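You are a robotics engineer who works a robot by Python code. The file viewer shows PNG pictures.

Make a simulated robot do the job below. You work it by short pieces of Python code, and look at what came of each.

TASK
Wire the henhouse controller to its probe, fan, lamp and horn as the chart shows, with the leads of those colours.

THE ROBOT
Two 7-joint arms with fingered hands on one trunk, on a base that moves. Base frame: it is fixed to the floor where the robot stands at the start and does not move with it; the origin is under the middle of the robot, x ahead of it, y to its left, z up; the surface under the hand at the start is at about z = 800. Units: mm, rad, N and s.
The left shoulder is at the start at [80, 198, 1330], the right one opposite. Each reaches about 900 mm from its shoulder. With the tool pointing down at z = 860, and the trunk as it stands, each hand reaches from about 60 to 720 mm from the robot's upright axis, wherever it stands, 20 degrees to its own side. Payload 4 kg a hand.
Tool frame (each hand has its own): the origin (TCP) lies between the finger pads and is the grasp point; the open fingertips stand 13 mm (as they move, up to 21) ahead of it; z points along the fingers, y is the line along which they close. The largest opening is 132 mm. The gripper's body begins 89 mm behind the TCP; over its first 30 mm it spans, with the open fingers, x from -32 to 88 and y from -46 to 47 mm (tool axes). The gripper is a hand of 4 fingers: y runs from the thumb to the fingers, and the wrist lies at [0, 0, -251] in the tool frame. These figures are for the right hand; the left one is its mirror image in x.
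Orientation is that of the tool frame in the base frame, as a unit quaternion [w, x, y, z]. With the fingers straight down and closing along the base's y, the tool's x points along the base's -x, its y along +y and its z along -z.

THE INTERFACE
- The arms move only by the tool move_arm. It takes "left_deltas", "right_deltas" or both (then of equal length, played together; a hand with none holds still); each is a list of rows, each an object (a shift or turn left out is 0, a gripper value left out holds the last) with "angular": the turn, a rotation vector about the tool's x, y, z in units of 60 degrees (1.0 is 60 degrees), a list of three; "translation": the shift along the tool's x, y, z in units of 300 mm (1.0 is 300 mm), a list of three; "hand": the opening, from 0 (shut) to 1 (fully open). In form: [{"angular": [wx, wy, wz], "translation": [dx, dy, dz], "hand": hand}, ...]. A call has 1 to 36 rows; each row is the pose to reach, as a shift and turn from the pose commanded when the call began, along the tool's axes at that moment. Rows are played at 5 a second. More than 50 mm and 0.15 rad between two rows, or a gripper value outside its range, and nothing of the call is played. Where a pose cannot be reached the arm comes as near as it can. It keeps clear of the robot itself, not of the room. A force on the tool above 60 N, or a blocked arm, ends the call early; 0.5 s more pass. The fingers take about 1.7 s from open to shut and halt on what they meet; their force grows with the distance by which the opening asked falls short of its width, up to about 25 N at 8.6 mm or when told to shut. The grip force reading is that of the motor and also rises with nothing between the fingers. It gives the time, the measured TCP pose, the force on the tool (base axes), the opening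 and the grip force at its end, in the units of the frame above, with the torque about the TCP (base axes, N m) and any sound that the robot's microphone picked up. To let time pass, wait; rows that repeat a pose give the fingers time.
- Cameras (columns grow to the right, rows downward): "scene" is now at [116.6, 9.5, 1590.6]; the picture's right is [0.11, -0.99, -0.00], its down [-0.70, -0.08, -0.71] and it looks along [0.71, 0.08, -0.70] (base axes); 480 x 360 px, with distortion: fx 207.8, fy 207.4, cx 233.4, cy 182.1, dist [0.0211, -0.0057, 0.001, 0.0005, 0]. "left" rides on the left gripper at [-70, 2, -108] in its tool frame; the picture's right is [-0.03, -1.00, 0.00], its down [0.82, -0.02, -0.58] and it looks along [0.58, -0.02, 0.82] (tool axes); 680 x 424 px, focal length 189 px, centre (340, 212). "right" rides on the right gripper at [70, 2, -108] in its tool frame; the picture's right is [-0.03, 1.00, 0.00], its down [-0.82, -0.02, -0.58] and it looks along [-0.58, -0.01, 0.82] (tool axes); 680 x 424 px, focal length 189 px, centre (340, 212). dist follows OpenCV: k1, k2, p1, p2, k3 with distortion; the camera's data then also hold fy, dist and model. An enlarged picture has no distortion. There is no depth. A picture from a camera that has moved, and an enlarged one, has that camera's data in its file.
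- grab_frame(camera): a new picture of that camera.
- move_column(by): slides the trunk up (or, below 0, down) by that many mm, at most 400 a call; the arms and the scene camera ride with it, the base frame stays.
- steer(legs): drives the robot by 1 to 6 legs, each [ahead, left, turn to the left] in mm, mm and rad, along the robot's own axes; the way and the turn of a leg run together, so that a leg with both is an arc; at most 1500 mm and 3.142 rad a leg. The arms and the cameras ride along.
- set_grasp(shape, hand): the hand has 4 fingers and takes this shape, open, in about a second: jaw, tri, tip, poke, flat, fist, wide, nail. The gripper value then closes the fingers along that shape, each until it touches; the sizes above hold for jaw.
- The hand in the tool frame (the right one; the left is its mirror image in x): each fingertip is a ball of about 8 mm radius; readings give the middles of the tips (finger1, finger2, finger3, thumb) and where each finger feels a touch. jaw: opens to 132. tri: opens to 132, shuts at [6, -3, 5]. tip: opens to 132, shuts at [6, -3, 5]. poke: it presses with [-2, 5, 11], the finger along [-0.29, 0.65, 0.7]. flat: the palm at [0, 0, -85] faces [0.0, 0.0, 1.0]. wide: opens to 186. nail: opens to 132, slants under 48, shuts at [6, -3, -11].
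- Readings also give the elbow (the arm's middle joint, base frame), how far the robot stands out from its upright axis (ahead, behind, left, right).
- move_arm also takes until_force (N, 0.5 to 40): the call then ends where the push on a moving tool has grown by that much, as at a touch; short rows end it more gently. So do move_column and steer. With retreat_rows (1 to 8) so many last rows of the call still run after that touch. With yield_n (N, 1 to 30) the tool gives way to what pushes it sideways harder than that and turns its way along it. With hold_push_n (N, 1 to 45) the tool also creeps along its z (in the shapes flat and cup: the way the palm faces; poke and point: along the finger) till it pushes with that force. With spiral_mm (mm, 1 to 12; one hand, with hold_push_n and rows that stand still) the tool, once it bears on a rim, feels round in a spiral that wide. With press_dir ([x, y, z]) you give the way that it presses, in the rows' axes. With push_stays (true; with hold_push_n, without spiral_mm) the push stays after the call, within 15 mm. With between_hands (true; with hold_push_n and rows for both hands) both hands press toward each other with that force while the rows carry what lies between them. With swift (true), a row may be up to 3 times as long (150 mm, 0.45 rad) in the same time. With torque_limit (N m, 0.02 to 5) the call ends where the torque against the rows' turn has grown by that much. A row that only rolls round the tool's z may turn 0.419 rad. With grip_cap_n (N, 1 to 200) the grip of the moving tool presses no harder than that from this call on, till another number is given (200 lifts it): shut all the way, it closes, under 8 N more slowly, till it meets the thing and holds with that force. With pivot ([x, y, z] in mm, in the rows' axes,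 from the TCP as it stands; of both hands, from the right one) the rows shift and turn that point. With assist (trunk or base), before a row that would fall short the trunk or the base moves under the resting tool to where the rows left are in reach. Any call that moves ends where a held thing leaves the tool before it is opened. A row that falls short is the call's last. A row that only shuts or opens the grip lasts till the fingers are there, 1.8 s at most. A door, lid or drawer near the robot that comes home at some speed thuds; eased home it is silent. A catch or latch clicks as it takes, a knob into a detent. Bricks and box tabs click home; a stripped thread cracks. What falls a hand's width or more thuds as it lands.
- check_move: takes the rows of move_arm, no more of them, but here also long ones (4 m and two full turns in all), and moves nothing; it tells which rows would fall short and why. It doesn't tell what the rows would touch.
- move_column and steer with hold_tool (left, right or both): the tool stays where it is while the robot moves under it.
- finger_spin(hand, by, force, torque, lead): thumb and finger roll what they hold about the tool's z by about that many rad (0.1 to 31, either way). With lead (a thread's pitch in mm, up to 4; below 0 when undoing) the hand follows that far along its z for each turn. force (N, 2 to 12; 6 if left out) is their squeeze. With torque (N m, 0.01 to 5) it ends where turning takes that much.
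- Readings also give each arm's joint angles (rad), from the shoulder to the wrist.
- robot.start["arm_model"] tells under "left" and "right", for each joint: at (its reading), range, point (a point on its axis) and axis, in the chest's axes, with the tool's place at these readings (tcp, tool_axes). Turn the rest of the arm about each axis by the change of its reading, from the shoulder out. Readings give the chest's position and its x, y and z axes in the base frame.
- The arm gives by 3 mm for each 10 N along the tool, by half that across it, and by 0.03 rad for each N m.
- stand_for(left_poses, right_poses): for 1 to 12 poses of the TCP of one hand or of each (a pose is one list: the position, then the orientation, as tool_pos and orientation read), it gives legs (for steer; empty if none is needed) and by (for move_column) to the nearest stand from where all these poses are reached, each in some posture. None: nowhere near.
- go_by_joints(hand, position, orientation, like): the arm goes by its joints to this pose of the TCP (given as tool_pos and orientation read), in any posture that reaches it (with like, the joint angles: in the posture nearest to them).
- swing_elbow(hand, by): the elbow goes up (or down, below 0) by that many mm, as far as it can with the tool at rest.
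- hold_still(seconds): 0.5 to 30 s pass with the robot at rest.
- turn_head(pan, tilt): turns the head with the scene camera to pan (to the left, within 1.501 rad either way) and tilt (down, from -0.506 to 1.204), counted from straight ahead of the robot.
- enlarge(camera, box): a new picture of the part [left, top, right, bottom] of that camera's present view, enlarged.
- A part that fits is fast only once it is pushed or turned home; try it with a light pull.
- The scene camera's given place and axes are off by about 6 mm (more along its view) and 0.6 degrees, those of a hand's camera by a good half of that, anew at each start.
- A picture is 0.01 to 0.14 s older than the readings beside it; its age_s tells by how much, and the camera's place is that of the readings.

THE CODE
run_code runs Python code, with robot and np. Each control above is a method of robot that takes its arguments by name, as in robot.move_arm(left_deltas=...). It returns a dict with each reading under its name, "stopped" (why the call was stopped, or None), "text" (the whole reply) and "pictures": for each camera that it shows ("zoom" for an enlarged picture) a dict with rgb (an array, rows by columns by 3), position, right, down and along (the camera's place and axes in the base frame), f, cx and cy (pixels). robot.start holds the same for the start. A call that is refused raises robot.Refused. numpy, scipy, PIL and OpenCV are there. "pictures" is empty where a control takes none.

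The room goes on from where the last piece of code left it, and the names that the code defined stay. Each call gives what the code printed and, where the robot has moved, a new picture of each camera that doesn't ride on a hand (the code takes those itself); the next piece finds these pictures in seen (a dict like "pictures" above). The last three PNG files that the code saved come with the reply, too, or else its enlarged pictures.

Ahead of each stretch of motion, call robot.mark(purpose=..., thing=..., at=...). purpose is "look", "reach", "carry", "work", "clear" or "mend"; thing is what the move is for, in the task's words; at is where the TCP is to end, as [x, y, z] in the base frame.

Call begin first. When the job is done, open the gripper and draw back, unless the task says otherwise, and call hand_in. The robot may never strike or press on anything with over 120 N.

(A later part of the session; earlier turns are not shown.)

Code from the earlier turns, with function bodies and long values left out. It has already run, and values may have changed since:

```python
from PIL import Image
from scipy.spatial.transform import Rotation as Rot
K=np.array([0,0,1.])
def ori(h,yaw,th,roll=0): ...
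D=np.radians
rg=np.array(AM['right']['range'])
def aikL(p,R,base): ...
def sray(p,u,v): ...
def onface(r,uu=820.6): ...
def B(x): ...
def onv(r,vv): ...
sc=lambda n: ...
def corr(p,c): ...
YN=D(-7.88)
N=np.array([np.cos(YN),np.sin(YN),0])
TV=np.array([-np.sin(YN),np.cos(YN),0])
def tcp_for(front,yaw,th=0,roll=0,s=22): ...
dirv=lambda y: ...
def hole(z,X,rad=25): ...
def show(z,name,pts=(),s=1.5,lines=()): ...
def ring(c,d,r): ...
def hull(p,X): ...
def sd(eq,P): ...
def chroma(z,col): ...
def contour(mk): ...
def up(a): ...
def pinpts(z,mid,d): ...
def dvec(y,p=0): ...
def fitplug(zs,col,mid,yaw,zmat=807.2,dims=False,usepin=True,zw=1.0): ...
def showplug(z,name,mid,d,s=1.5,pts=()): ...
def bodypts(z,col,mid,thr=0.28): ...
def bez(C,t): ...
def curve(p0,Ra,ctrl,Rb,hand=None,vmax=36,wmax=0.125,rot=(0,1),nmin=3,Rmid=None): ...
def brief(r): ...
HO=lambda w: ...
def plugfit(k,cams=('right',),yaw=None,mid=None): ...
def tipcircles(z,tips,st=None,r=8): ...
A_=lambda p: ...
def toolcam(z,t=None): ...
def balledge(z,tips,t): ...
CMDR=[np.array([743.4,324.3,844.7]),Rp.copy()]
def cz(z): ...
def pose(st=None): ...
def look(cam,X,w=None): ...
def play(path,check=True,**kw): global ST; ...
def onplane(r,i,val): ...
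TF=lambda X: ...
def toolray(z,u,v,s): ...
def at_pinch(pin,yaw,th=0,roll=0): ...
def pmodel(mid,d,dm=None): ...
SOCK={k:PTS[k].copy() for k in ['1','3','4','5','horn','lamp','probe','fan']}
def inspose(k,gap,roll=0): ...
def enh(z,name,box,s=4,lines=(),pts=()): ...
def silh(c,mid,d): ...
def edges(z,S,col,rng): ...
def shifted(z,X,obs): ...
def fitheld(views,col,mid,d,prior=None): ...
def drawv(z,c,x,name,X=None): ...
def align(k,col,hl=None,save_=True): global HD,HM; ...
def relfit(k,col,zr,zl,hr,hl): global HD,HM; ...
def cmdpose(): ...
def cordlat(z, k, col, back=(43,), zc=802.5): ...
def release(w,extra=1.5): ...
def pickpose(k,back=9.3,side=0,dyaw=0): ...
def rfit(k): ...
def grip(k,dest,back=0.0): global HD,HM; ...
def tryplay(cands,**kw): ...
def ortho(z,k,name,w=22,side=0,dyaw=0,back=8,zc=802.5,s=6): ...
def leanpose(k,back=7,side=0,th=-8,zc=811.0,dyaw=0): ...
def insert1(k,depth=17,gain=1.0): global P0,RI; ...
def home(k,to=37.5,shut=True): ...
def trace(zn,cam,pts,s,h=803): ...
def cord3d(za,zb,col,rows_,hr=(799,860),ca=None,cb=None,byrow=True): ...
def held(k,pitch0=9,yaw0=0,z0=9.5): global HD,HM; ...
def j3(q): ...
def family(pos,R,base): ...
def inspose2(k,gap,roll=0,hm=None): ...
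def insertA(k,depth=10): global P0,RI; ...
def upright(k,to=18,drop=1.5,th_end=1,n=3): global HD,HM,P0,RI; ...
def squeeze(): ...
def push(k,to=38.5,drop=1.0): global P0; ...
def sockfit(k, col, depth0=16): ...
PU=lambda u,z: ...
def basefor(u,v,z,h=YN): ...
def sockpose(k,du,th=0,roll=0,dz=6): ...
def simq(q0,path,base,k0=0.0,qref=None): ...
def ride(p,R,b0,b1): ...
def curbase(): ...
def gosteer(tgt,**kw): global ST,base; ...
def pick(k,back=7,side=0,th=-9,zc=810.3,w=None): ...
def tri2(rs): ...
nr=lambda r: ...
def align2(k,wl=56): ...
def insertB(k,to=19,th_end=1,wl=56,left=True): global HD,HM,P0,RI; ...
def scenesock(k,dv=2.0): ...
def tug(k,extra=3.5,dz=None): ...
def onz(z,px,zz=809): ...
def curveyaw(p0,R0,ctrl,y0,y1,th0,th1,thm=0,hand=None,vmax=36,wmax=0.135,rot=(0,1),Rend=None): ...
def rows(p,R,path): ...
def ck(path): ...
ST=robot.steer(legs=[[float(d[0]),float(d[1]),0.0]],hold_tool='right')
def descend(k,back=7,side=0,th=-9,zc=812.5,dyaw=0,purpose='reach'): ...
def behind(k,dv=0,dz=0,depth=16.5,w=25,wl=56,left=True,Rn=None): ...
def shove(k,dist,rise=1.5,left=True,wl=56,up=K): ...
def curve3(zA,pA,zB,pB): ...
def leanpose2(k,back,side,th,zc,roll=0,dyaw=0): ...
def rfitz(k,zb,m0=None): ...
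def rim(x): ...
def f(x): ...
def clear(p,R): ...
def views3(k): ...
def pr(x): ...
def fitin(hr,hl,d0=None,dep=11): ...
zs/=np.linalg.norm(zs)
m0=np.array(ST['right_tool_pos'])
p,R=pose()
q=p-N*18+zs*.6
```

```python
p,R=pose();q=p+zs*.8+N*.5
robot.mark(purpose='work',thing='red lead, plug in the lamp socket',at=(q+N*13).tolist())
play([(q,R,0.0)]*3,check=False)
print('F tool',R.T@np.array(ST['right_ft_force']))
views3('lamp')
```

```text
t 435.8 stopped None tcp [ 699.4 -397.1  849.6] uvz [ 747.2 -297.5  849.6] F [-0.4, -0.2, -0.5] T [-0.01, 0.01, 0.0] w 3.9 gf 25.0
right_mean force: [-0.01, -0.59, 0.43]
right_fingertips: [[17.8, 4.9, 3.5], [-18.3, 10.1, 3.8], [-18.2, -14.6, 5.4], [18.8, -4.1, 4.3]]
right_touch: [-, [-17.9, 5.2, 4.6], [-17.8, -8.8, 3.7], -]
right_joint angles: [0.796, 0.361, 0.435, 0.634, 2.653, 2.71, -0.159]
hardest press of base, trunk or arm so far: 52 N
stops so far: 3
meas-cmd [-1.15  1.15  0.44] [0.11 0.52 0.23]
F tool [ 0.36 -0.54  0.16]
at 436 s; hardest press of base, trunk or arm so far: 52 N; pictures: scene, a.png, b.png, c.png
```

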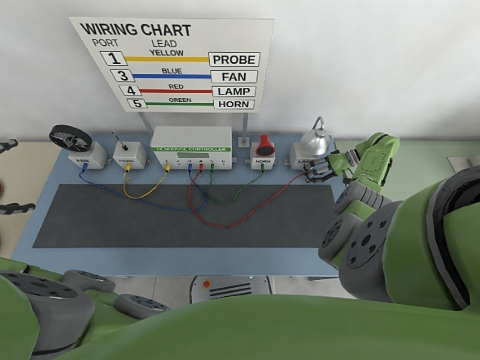

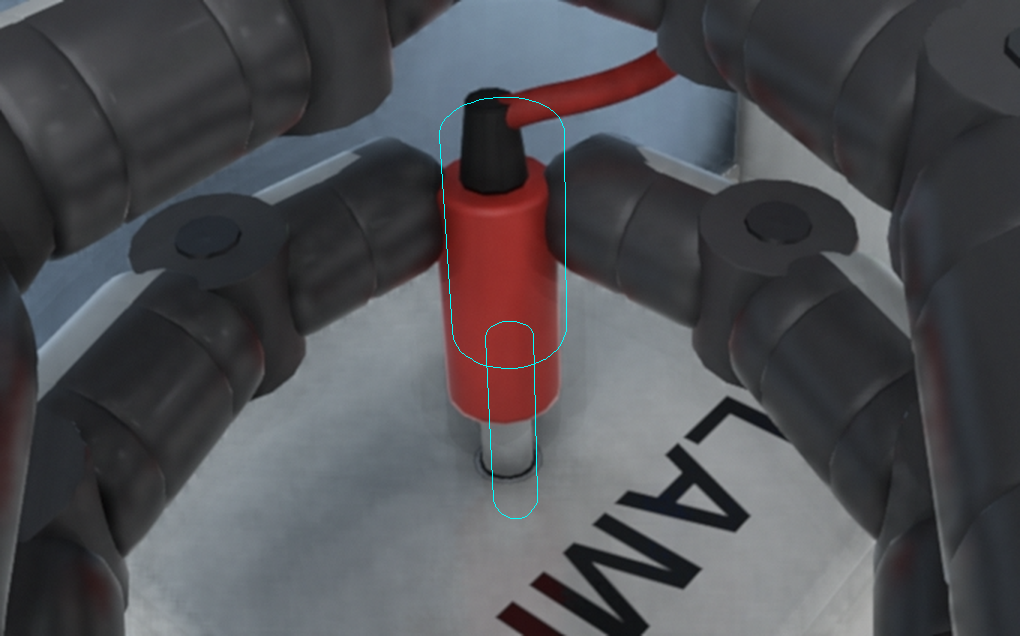

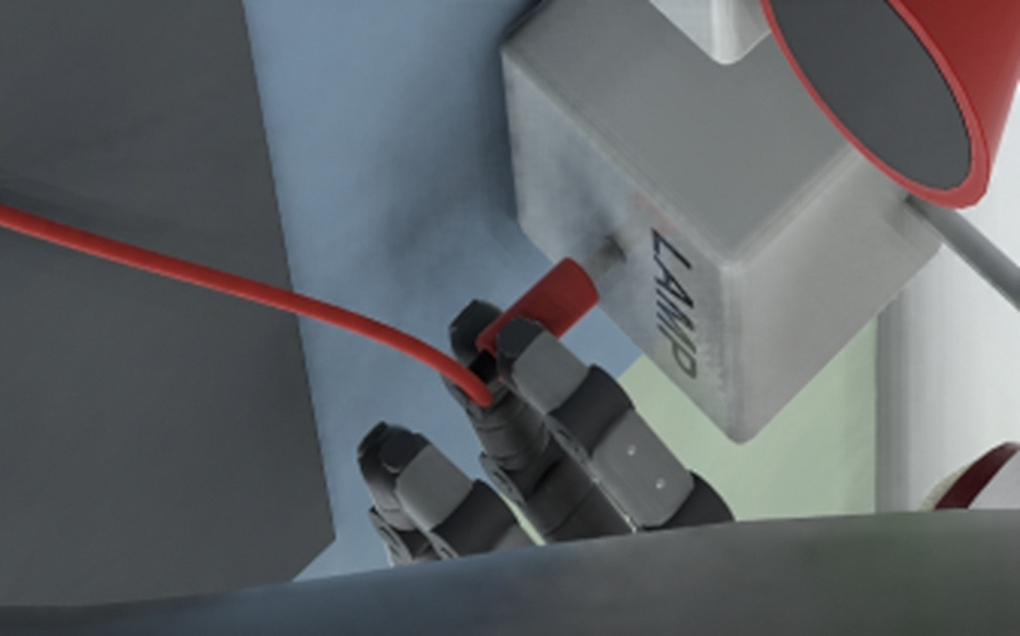

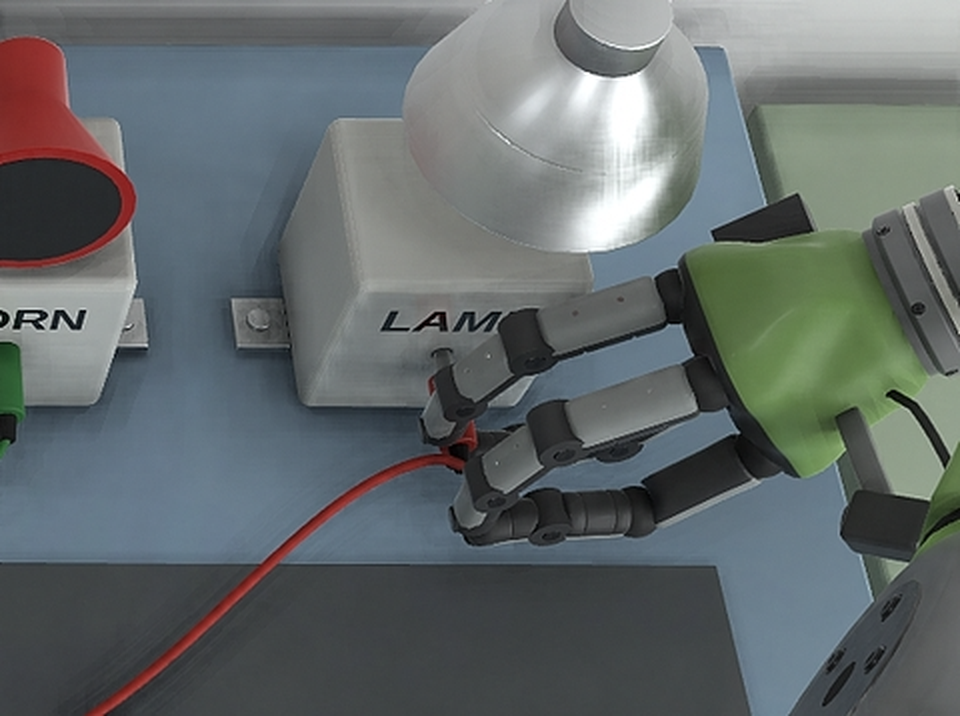

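```python
shove('lamp',19,rise=1.0,up=zs)
print('F tool',pose()[1].T@np.array(ST['right_ft_force']))
```

```text
t 437.3 stopped None tcp [ 714.7 -398.4  848.1] uvz [ 762.6 -296.7  848.1] F [-17.7, 1.9, 3.9] T [0.0, 0.03, 0.11] w 4.0 gf 25.0
right_fingertips: [[17.8, 4.9, 3.5], [-18.3, 10.1, 3.8], [-17.9, -12.9, 3.7], [18.9, -4.6, 3.1]]
right_touch: [-, [-18.4, 6.0, 4.5], [-17.8, -7.9, 3.9], -]
right_joint angles: [0.775, 0.473, 0.318, 0.606, 2.733, 2.616, -0.082]
heard: snap
hardest press of base, trunk or arm so far: 52 N
stops so far: 3
meas-cmd [-4.78  1.7  -0.42] [0.02 0.68 0.17]
moved 14.036576455924342 cmd 18.999999999999957
F tool [17.96  2.73 -1.5 ]
at 437 s; hardest press of base, trunk or arm so far: 52 N; pictures: scene, a.png, b.png
```

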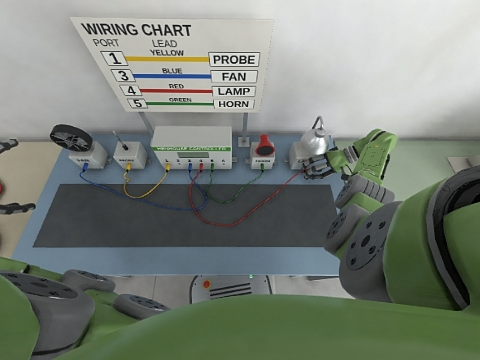

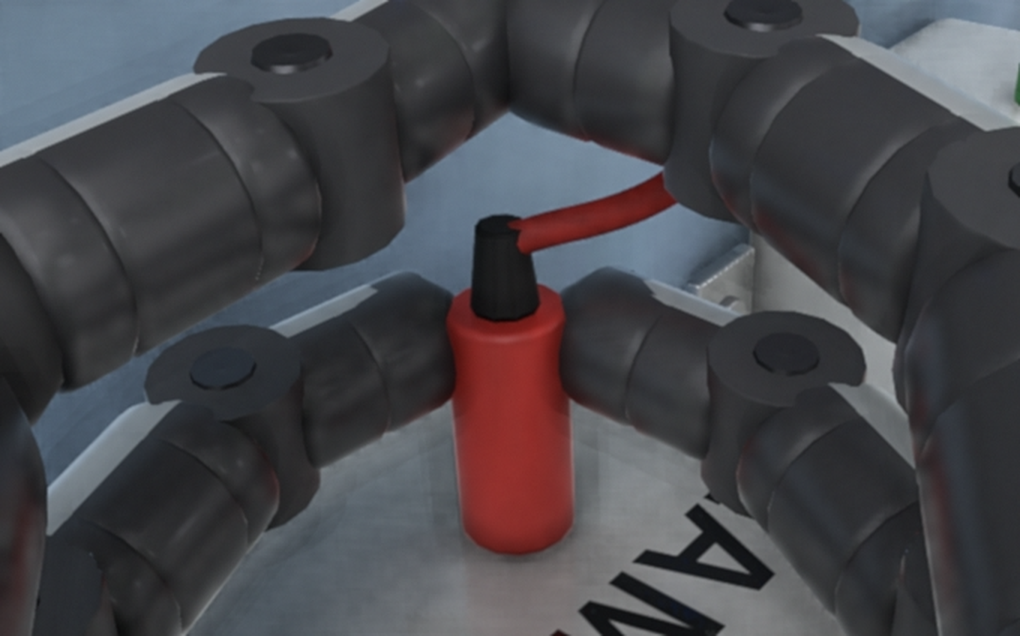

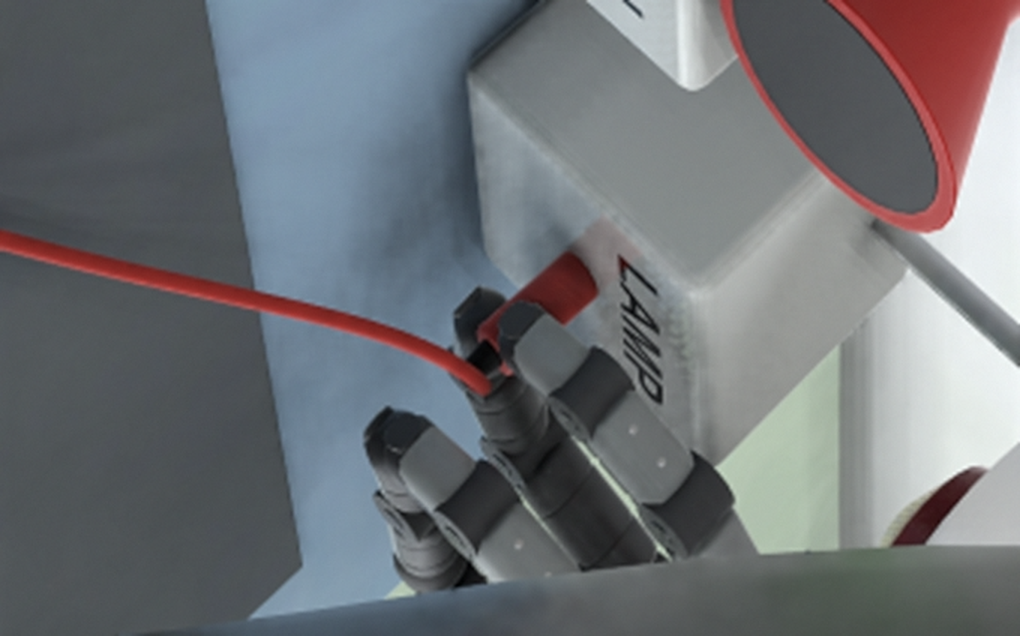

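```python
robot.mark(purpose='work',thing='red lead, light pull on the plug in the lamp socket',at=(np.array(ST['right_tool_pos'])-N*1).tolist())
tug('lamp',2.6,dz=0.0)
zl=look('left',SOCK['lamp']-N*30,56);show(zl,'b.png')
```

```text
t 438.0 stopped None tcp [ 712.2 -398.5  848.4] uvz [ 760.1 -297.1  848.4] F [-1.1, -0.1, 0.8] T [0.0, -0.03, -0.02] w 4.0 gf 24.8
right_fingertips: [[17.8, 4.9, 3.5], [-18.3, 10.1, 3.8], [-17.9, -12.9, 3.7], [18.9, -4.6, 3.1]]
right_touch: [-, [-17.8, 5.0, 3.8], [-18.4, -7.7, 4.3], -]
right_joint angles: [0.782, 0.435, 0.358, 0.623, 2.709, 2.649, -0.105]
hardest press of base, trunk or arm so far: 52 N
stops so far: 3
meas-cmd [ 0.22  0.56 -0.12] [0.12 0.67 0.17]
pull N -1.0759032396340868 moved -2.462683571759234
at 438 s; hardest press of base, trunk or arm so far: 52 N; pictures: scene, a.png, b.png
```

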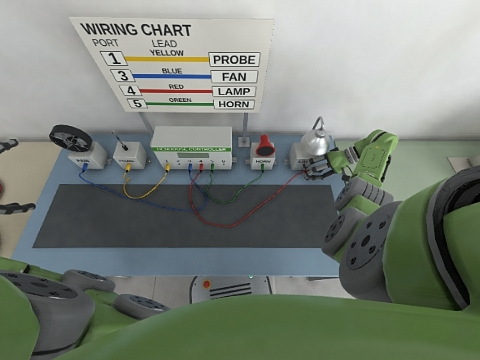

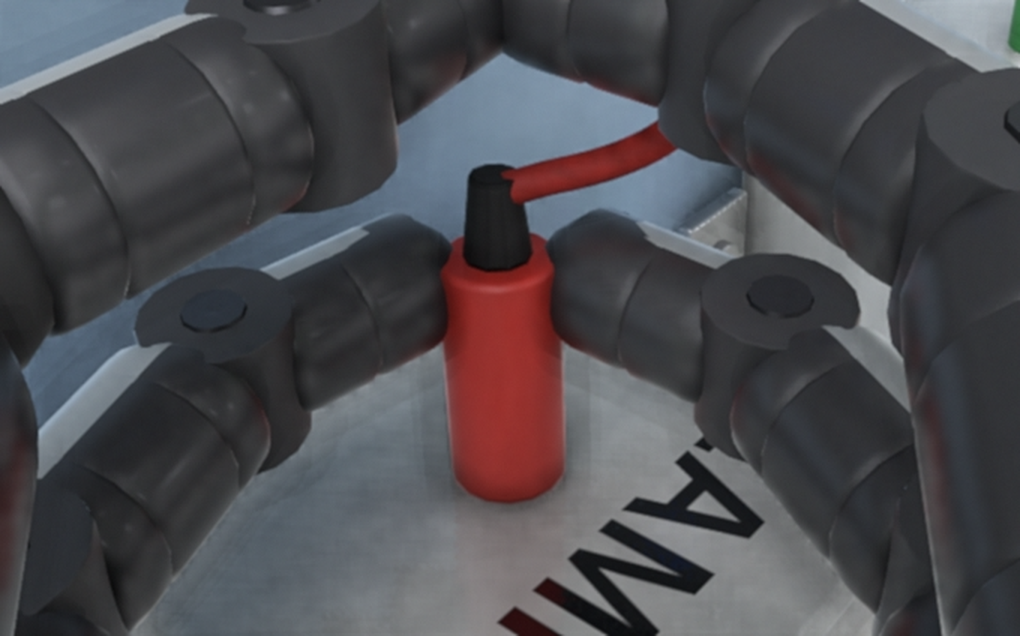

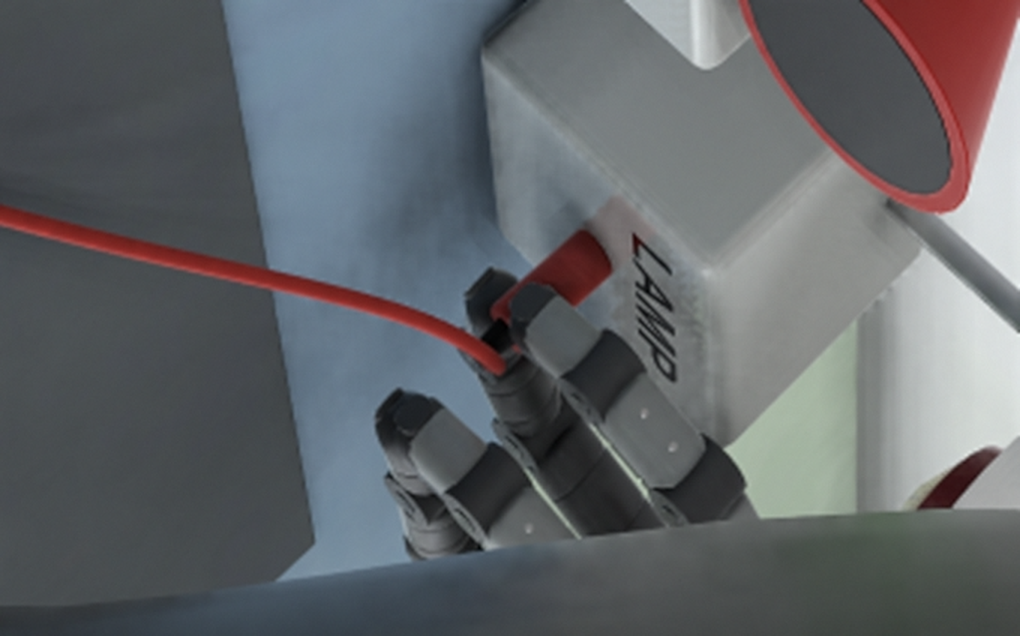

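```python
p,R=pose();m=np.array(ST['right_tool_pos'])
play([(p-N*1.8,R,None)]*3,check=False)
print('pull N',np.array(ST['right_ft_force'])@N,ST.get('right_mean force'),'moved',(np.array(ST['right_tool_pos'])-m)@N)
zr=look('right',SOCK['lamp']-N*20,150);show(zr,'a.png');zl=look('left',SOCK['lamp']-N*30,56);show(zl,'b.png')
```

```text
t 438.7 stopped None tcp [ 713.1 -398.6  849.8] uvz [ 761.  -297.1  849.8] F [4.7, -0.2, 2.5] T [-0.01, -0.01, 0.0] w 4.0 gf 24.9
right_mean force: [3.87, 0.24, 1.65]
right_fingertips: [[17.8, 4.9, 3.5], [-18.3, 10.1, 3.8], [-17.9, -12.9, 3.7], [18.9, -4.6, 3.1]]
right_touch: [-, [-18.0, 4.6, 4.7], [-18.1, -8.0, 3.8], -]
right_joint angles: [0.784, 0.428, 0.365, 0.627, 2.705, 2.655, -0.112]
hardest press of base, trunk or arm so far: 52 N
stops so far: 3
meas-cmd [2.9  0.21 1.28] [0.01 0.47 0.07]
pull N 4.683039443348637 [3.87, 0.24, 1.65] moved 0.9052115205446796
at 439 s; hardest press of base, trunk or arm so far: 52 N; pictures: scene, a.png, b.png
```

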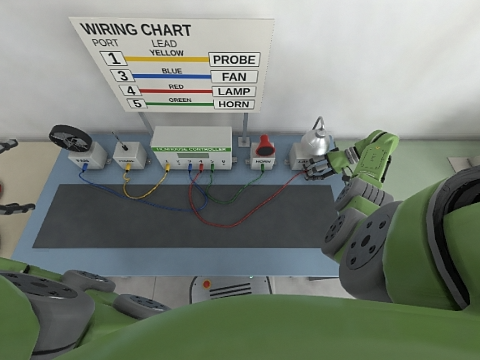

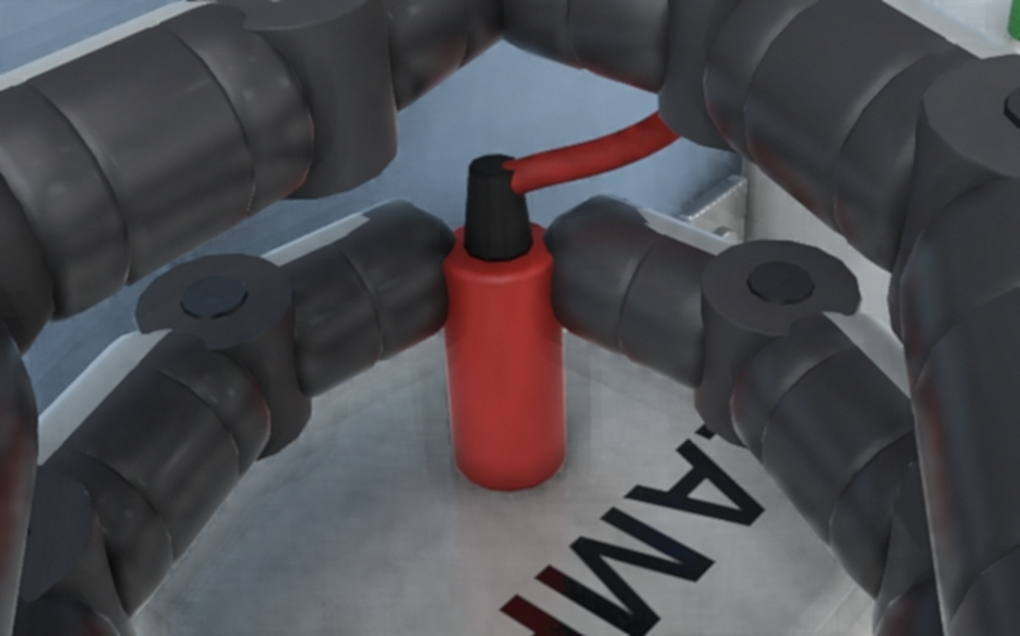

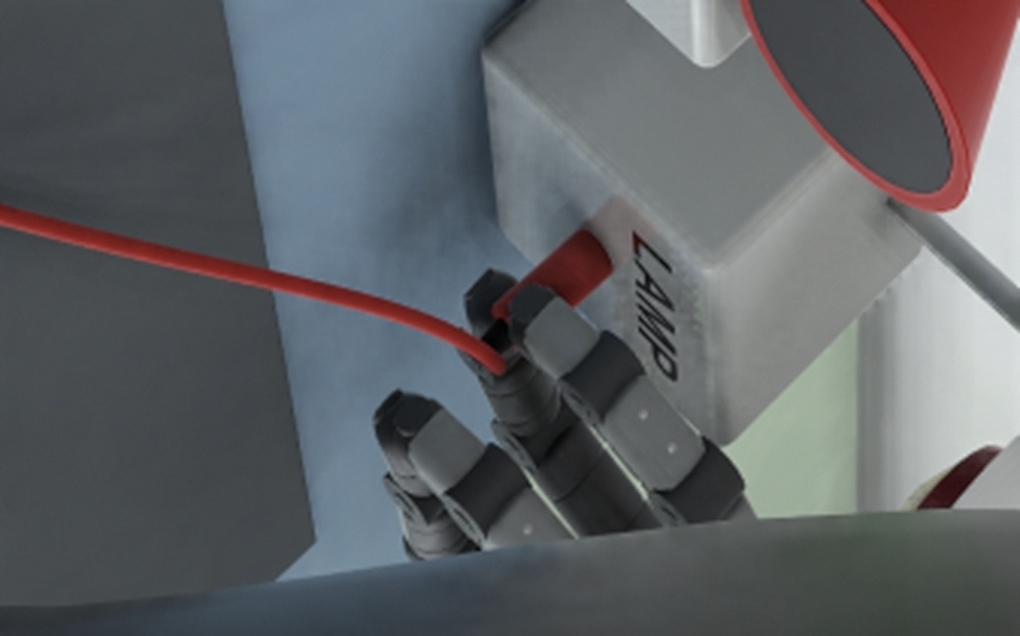

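```python
p,R=pose()
Re=Rot.from_rotvec(N*(-np.sign(1))*0).as_matrix()@R
way=[(p+N*1,HO(26)),(p-zs*5,HO(26)),(p-zs*22-N*5,HO(26)),(p-zs*38-N*24,HO(30)),(p-zs*48-N*55+K*8,HO(42)),(p-zs*54-N*88+K*26,HO(58)),(p-zs*58-N*112+K*56,HO(74)),(p-zs*60-N*128+K*92,HO(90)),(p-zs*60-N*136+K*124,HO(106)),(p-zs*60-N*139+K*142,HO(122)),(p-zs*60-N*140+K*148,1.0)]
path=[(a,R,h) for a,h in way]
for a,Rr,h in path: print(B(a).round(),clear(a,Rr))
print(robot.check_move(right_deltas=rows(*pose(),path))['text'])
```

```text
[ 759. -298.  848.] (15, 11, 832)
[ 758. -302.  852.] (12, 14, 835)
[ 753. -314.  863.] (11, 11, 846)
[ 734. -327.  873.] (17, 29, 856)
[ 703. -334.  887.] (37, 54, 871)
[ 670. -339.  909.] (63, 86, 892)
[ 646. -342.  942.] (86, 113, 925)
[ 630. -344.  979.] (102, 139, 962)
[ 622. -344. 1011.] (110, 155, 994)
[ 619. -344. 1029.] (113, 165, 1012)
[ 618. -344. 1035.] (114, 168, 1018)
right hand would fall short: row 7, 8, 9, 10, 11 (row 7: joint 4, 6 at its end (1 is at the shoulder); short by 41.0 mm and 0.0 rad; no clear posture reaches the last pose from here; it does with the base -212.0 mm ahead and -212.0 to the left; with assist the robot looks for a place from which the rows are in reach)
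right fingertips at the last pose, as now bent (base frame): [[549.0, -418.0, 1038.0], [585.0, -417.0, 1040.0], [583.0, -432.0, 1023.0], [547.0, -425.0, 1031.0]]
at 439 s; hardest press of base, trunk or arm so far: 52 N; pictures: scene
```

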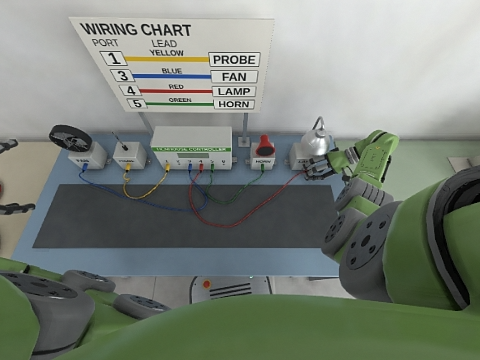

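```python
p,R=pose()
first=[(p+N*1,R,HO(26)),(p-zs*5,R,HO(26)),(p-zs*20-N*6,R,HO(26))]
q0=np.array(ST['right_joint angles']);base=(*ST['robot x, y, heading'],ST['chest position'][2])
print(R.T@N, ori('right',YN,D(-25))[:,2])
cands={}
for (ue,ve,ze,pit,roll) in [(660,-330,980,-25,20),(670,-335,970,-30,30),(680,-340,960,-20,30),(660,-350,990,-35,25)]:
  for sg in (1,-1):
    Re=Rot.from_rotvec(N*D(roll)*sg).as_matrix()@ori('right',YN,D(pit))
    if Re[:,2]@TV<0: continue
    E=N*ue+TV*ve+K*ze;a=first[-1][0]
    c=curve(a,R,[a-zs*22-N*22,E-K*70+N*5,E],Re,rot=(0.12,1),vmax=34,wmax=.12)
    n=len(c);c=[(x,y,min(1.0,HO(26+max(0,i)*(106/(n-1))))) for i,(x,y,_) in enumerate(c)]
    path=first+c;cands[(ue,ve,ze,pit,roll)]=path
    Q=simq(q0,path,base)
    print((ue,ve,ze,pit,roll),len(path),ck(path));print([clear(x,y)[0] for x,y,_ in path]);print(Q.min(0).round(2),Q.max(0).round(2),Q[-1].round(2))
print(rg.T)
```

```text
[-1.   -0.   -0.08] [-0.42  0.06 -0.91]
(660, -330, 980, -25, 20) 10 right hand would fall short: row 8, 9, 10 (row 8: joint 4, 6 at its end (1 is at the shoulder); short by 12.0 mm and 0.052 rad; no clear posture reaches the last pose from here; it does with the base -212.0 mm ahead and -212.0 to 
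[15, 12, 12, 14, 11, 18, 22, 23, 20, 18]
[ 0.65 -0.08  0.36 -0.23  1.79  2.65 -0.44] [ 0.84  0.42  1.82  0.64  2.72  3.01 -0.1 ] [ 0.65 -0.04  1.82 -0.23  1.79  3.01 -0.42]
(670, -335, 970, -30, 30) 9 right hand would fall short: row 7, 8, 9 (row 7: joint 4, 6 at its end (1 is at the shoulder); short by 24.0 mm and 0.122 rad; no clear posture reaches the last pose from here; it does with the base 0.0 mm ahead and -450.0 to the 
[15, 12, 12, 15, 12, 19, 20, 19, 17]
[ 0.69  0.2   0.36 -0.44  1.85  2.65 -0.51] [ 0.84  0.42  1.51  0.64  2.72  3.   -0.1 ] [ 0.69  0.3   1.51 -0.44  1.85  3.   -0.51]
(680, -340, 960, -20, 30) 9 right hand would fall short: row 8, 9 (row 8: joint 4, 6 at its end (1 is at the shoulder); short by 24.0 mm and 0.07 rad; the last pose is in reach with the trunk moved by 50.0 mm; with assist the robot looks for a place from whi
[15, 12, 12, 15, 14, 20, 27, 27, 27]
[ 0.75  0.06  0.36 -0.14  1.94  2.65 -0.49] [ 0.84  0.42  1.57  0.64  2.72  3.01 -0.1 ] [ 0.75  0.07  1.57 -0.14  1.94  3.01 -0.49]
(660, -350, 990, -35, 25) 11 right hand would fall short: row 7, 8, 9, 10, 11 (row 7: joint 4, 6 at its end (1 is at the shoulder); short by 10.0 mm and 0.052 rad; no clear posture reaches the last pose from here; it does with the base 0.0 mm ahead and -450.0
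[15, 12, 12, 14, 11, 16, 23, 25, 25, 24, 23]
[ 0.67  0.23  0.36 -0.59  1.76  2.65 -0.49] [ 0.84  0.42  1.52  0.64  2.72  2.98 -0.1 ] [ 0.67  0.41  1.52 -0.59  1.76  2.98 -0.49]
[[-1.87 -1.15 -0.45  0.03 -2.86 -2.86 -3.  ]
 [ 1.87  2.16  1.66  2.57  2.86  2.86  3.  ]]
at 439 s; hardest press of base, trunk or arm so far: 52 N; pictures: scene
```

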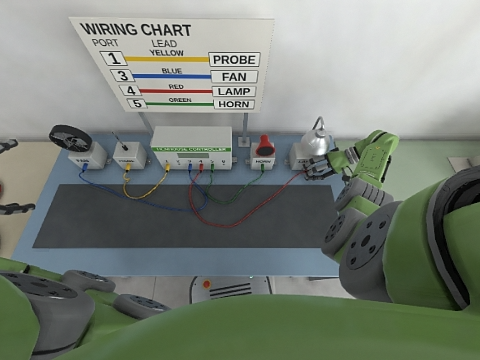

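```python
cands={}
for (ue,ve,ze,pit,roll) in [(660,-330,980,35,20),(670,-335,960,30,30),(680,-340,950,25,35),(660,-330,990,45,20)]:
  for sg in (1,-1):
    Re=Rot.from_rotvec(N*D(roll)*sg).as_matrix()@ori('right',YN,D(pit))
    if Re[:,2]@TV<0: continue
    E=N*ue+TV*ve+K*ze;a=first[-1][0]
    c=curve(a,R,[a-zs*20-N*24,E-K*70+N*5,E],Re,rot=(0.05,1),vmax=34,wmax=.12)
    n=len(c);c=[(x,y,min(1.0,HO(26+max(0,i)*(106/(n-1))))) for i,(x,y,_) in enumerate(c)]
    path=first+c;cands[(ue,ve,ze,pit,roll)]=path
    Q=simq(q0,path,base)
    print((ue,ve,ze,pit,roll),len(path),ck(path));print([clear(x,y)[0] for x,y,_ in path]);print(Q.min(0).round(2),Q.max(0).round(2),Q[-1].round(2))
```

```text
(660, -330, 980, 35, 20) 12 every row is in reach
[15, 12, 12, 13, 16, 29, 39, 52, 67, 78, 87, 91]
[ 0.78 -0.58  0.36  0.6   2.56  2.44 -0.25] [1.11 0.42 0.8  1.92 2.93 2.82 0.12] [ 1.11 -0.58  0.8   1.92  2.93  2.44  0.12]
(670, -335, 960, 30, 30) 10 every row is in reach
[15, 12, 12, 17, 22, 38, 49, 63, 75, 79]
[ 0.78 -0.46  0.36  0.6   2.57  2.6  -0.25] [1.12 0.42 0.82 1.68 2.87 2.82 0.04] [ 1.12 -0.46  0.82  1.68  2.87  2.61  0.04]
(680, -340, 950, 25, 35) 9 every row is in reach
[15, 12, 12, 19, 26, 41, 52, 64, 68]
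[ 0.78 -0.36  0.36  0.6   2.56  2.65 -0.26] [ 1.09  0.42  0.86  1.48  2.76  2.82 -0.06] [ 1.09 -0.36  0.86  1.48  2.76  2.75 -0.06]
(660, -330, 990, 45, 20) 13 right hand would fall short: row 11, 12, 13 (row 11: joint 3, 5 at its end (1 is at the shoulder); short by 17.0 mm and 0.122 rad; another posture of the arm reaches the last pose; with assist the robot looks for a place from whic
[15, 12, 12, 13, 15, 27, 36, 48, 63, 75, 86, 94, 98]
[ 0.78 -0.64  0.36  0.6   2.58  2.21 -0.24] [1.2  0.42 0.75 2.02 3.2  2.81 0.2 ] [ 1.2  -0.64  0.71  2.02  3.2   2.21  0.2 ]
at 439 s; hardest press of base, trunk or arm so far: 52 N; pictures: scene
```

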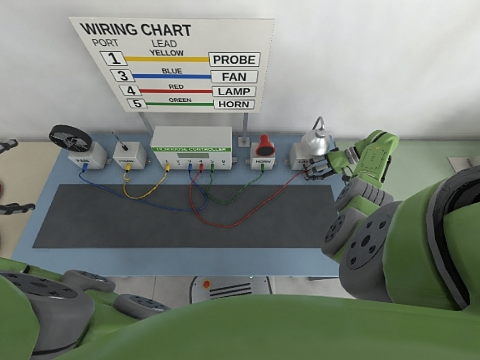

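```python
path=cands[(670,-335,960,30,30)]
ws=[26,26,26,26,28,42,62,85,110,131.2]
path=[(a,b,min(1.0,HO(w))) for (a,b,_),w in zip(path,ws)]
robot.mark(purpose='clear',thing='red lead, plug in the lamp socket',at=path[-1][0].tolist())
play(path)
print(ST['right_elbow'])
zl=look('left',SOCK['lamp']-N*30,56);show(zl,'b.png')
zr=look('right',SOCK['lamp']-N*20,150);show(zr,'a.png')
```

```text
t 441.3 stopped None tcp [ 618.  -421.9  962.3] uvz [ 670.  -333.2  962.3] F [0.3, 0.2, -0.3] T [-0.03, -0.03, 0.02] w 98.6 gf 0.1
right_fingertips: [[18.6, 59.9, 6.0], [-17.9, 60.6, 5.2], [-17.8, -59.7, 6.1], [18.9, -61.2, 5.9]]
right_joint angles: [1.112, -0.45, 0.819, 1.677, 2.857, 2.62, 0.03]
hardest press of base, trunk or arm so far: 52 N
stops so far: 3
meas-cmd [0.25 1.79 2.3 ] [ 0.22  0.27 -0.36]
[347.4, -256.8, 1044.8]
at 442 s; hardest press of base, trunk or arm so far: 52 N; pictures: scene, b.png, a.png
```

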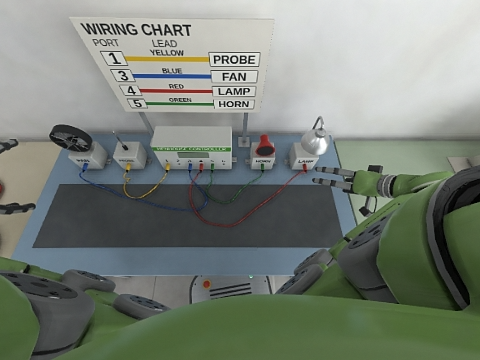

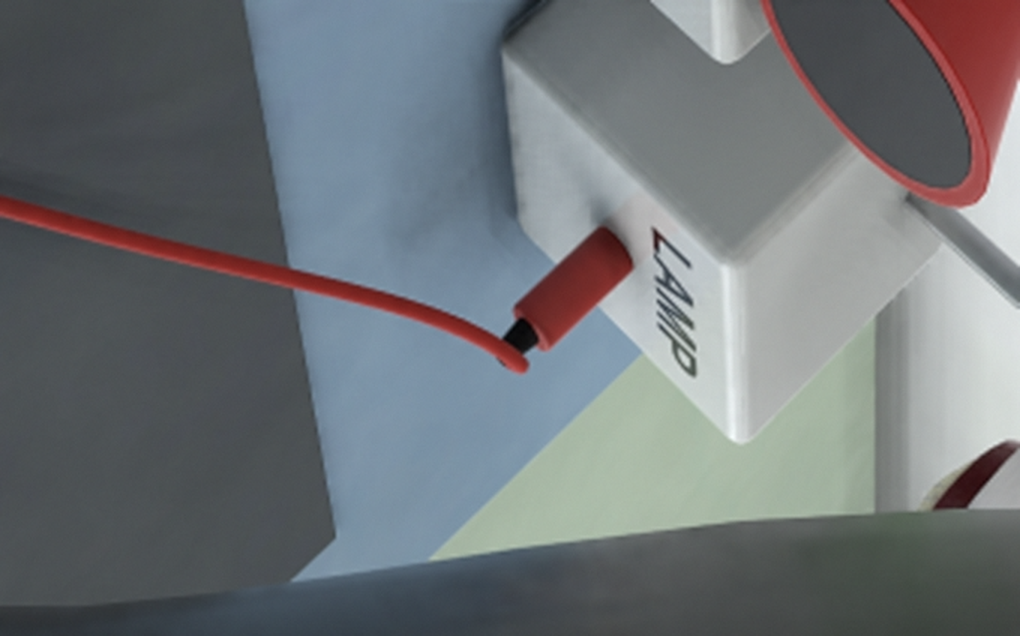

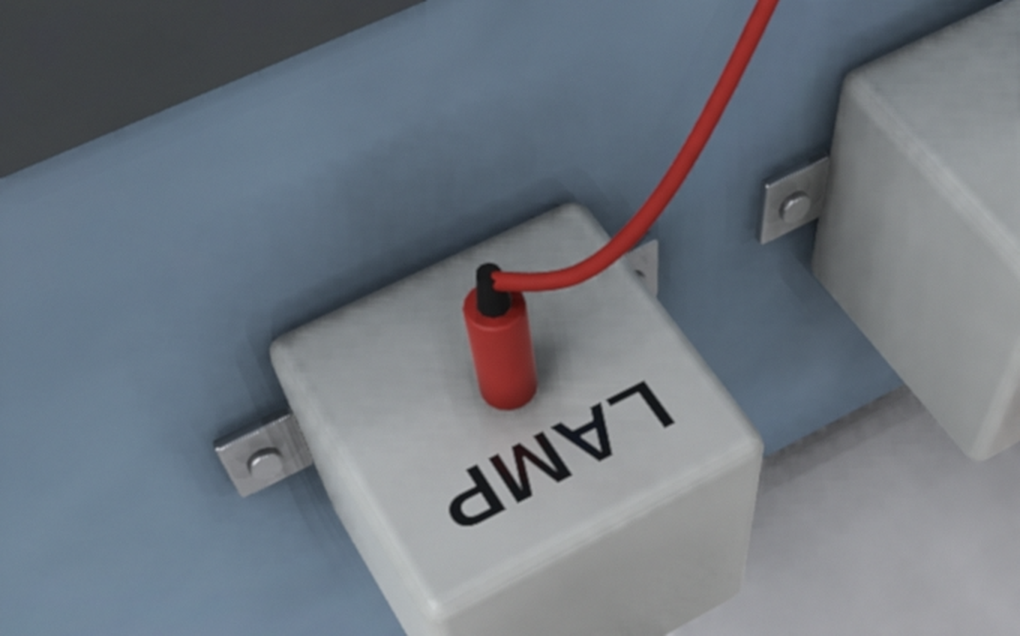

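```python
def zoomsave(cam,box,name,s=2):
    z=robot.enlarge(camera=cam,box=box)['pictures']['zoom'];im=Image.fromarray(np.asarray(z['rgb']).astype(np.uint8));im.resize((int(im.width*s),int(im.height*s)),Image.LANCZOS).save(name)
robot.grab_frame(camera='scene')
zoomsave('scene',[150,130,240,198],'a.png',2.4)
zoomsave('scene',[60,120,180,210],'b.png',2.4)
zoomsave('scene',[55,10,345,235],'c.png',2.6)
print(SOCK.keys())
```

```text
dict_keys(['1', '3', '4', '5', 'horn', 'lamp', 'probe', 'fan'])
at 442 s; hardest press of base, trunk or arm so far: 52 N; pictures: a.png, b.png, c.png
```

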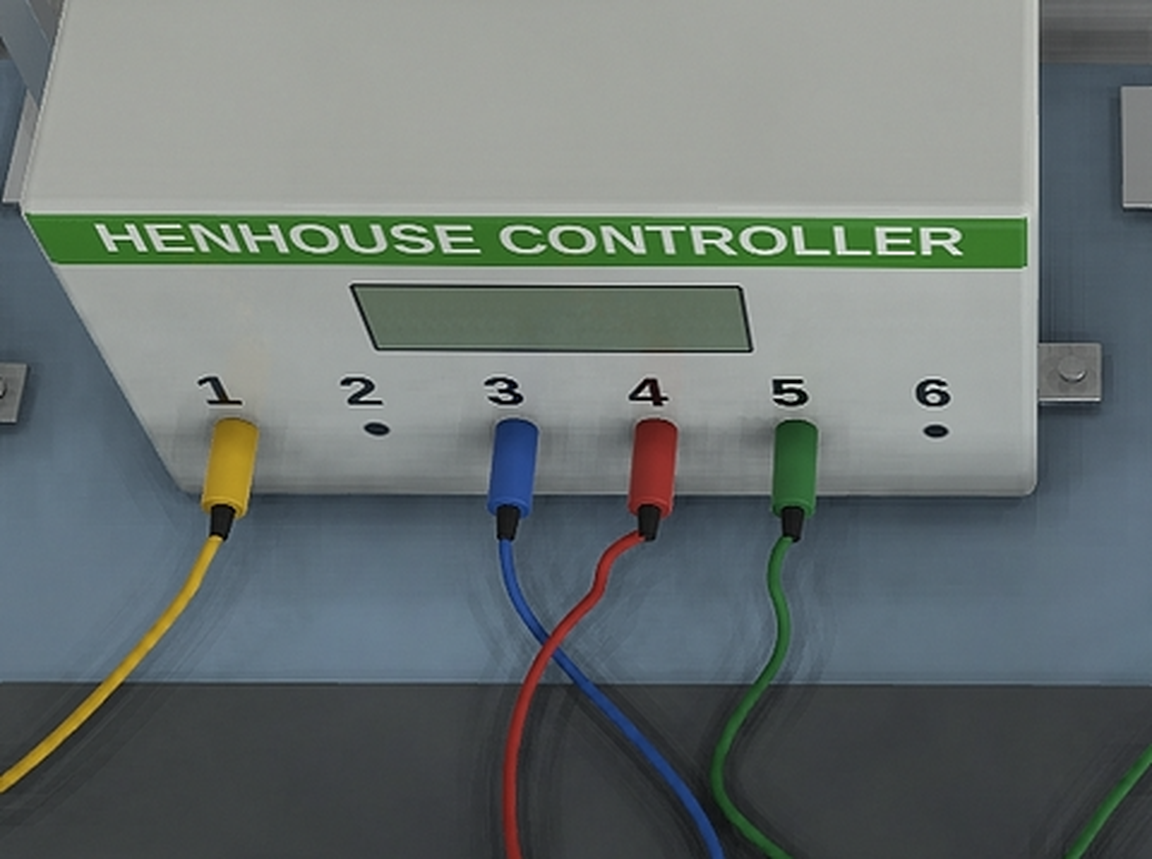

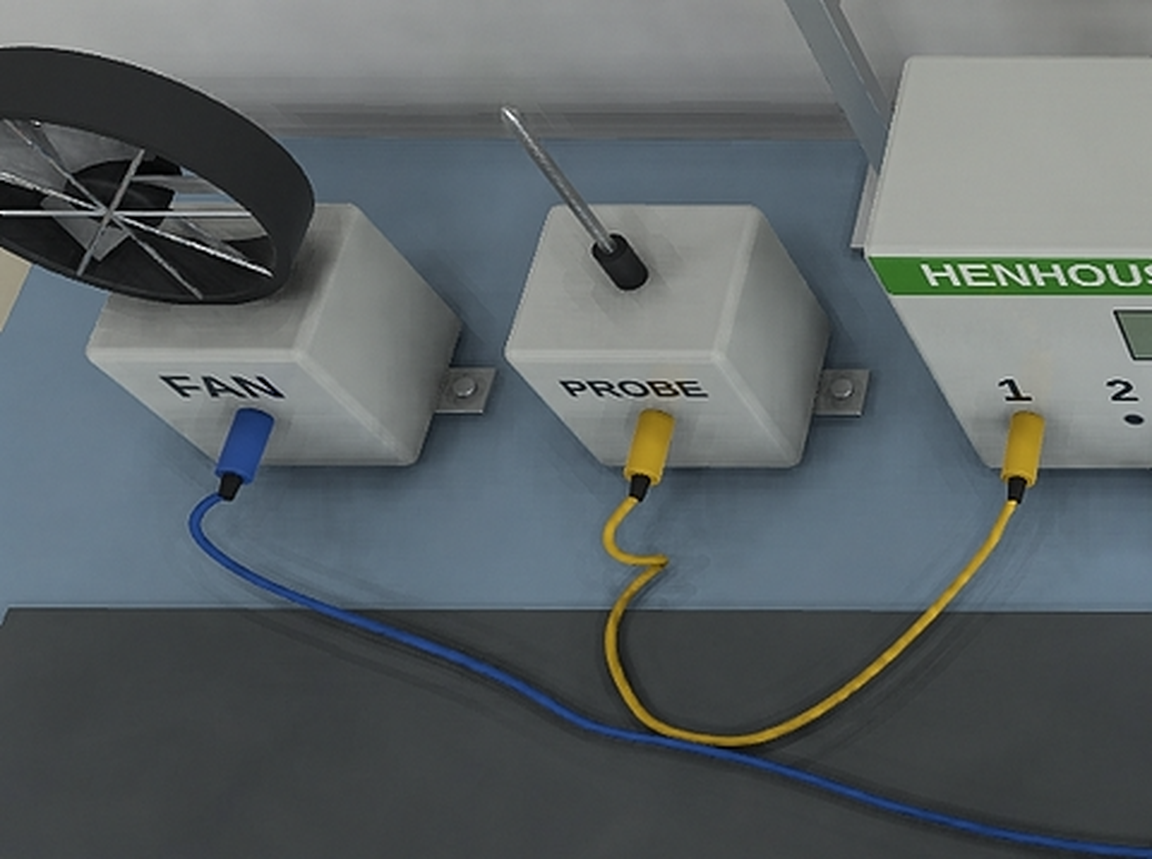

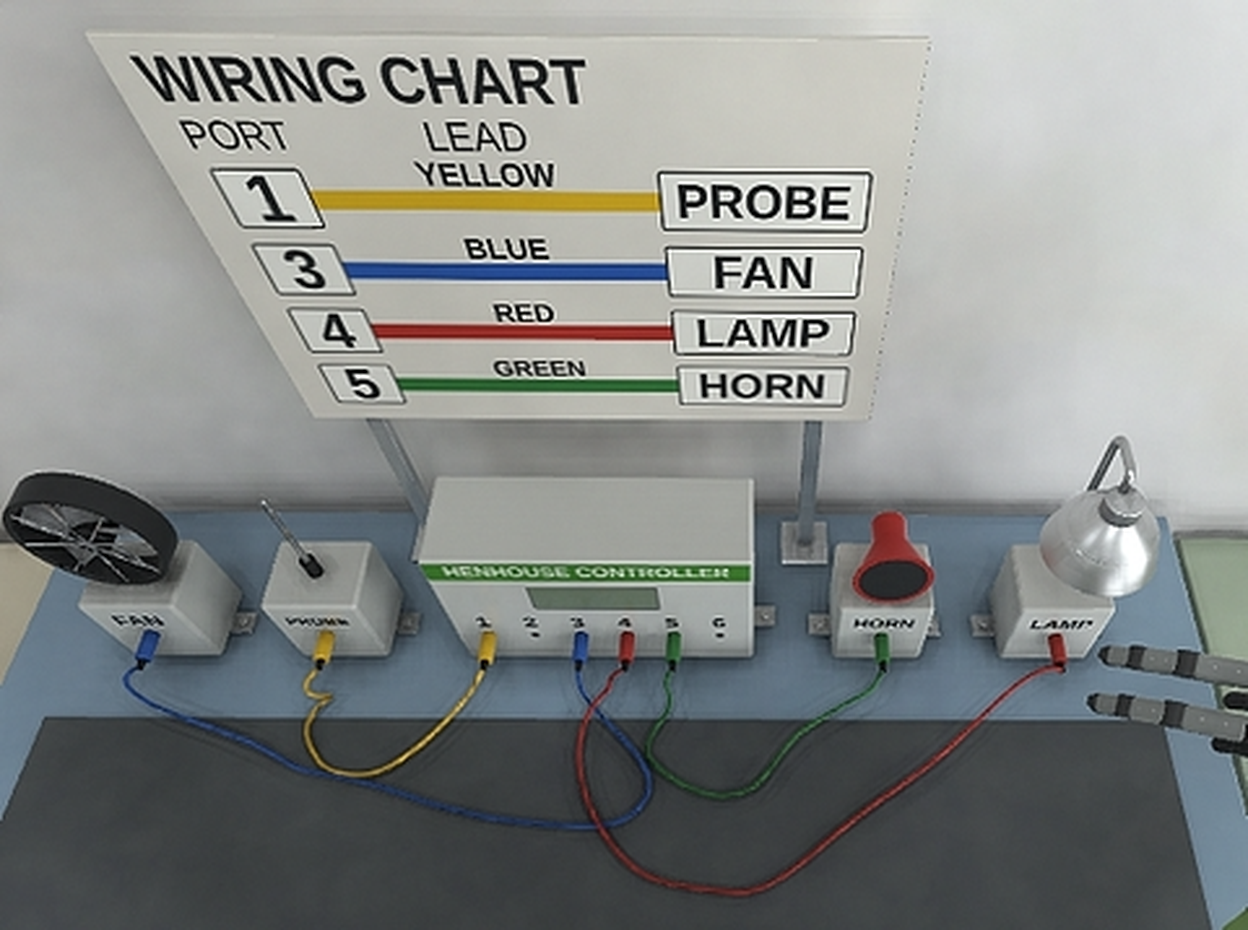

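```python
zoomsave('scene',[240,125,330,193],'a.png',2.4)
zl=look('left',SOCK['4']-N*20,120);show(zl,'b.png')
zl=look('left',SOCK['horn']-N*20,70);show(zl,'c.png')
```

```text
at 442 s; hardest press of base, trunk or arm so far: 52 N; pictures: a.png, b.png, c.png
```

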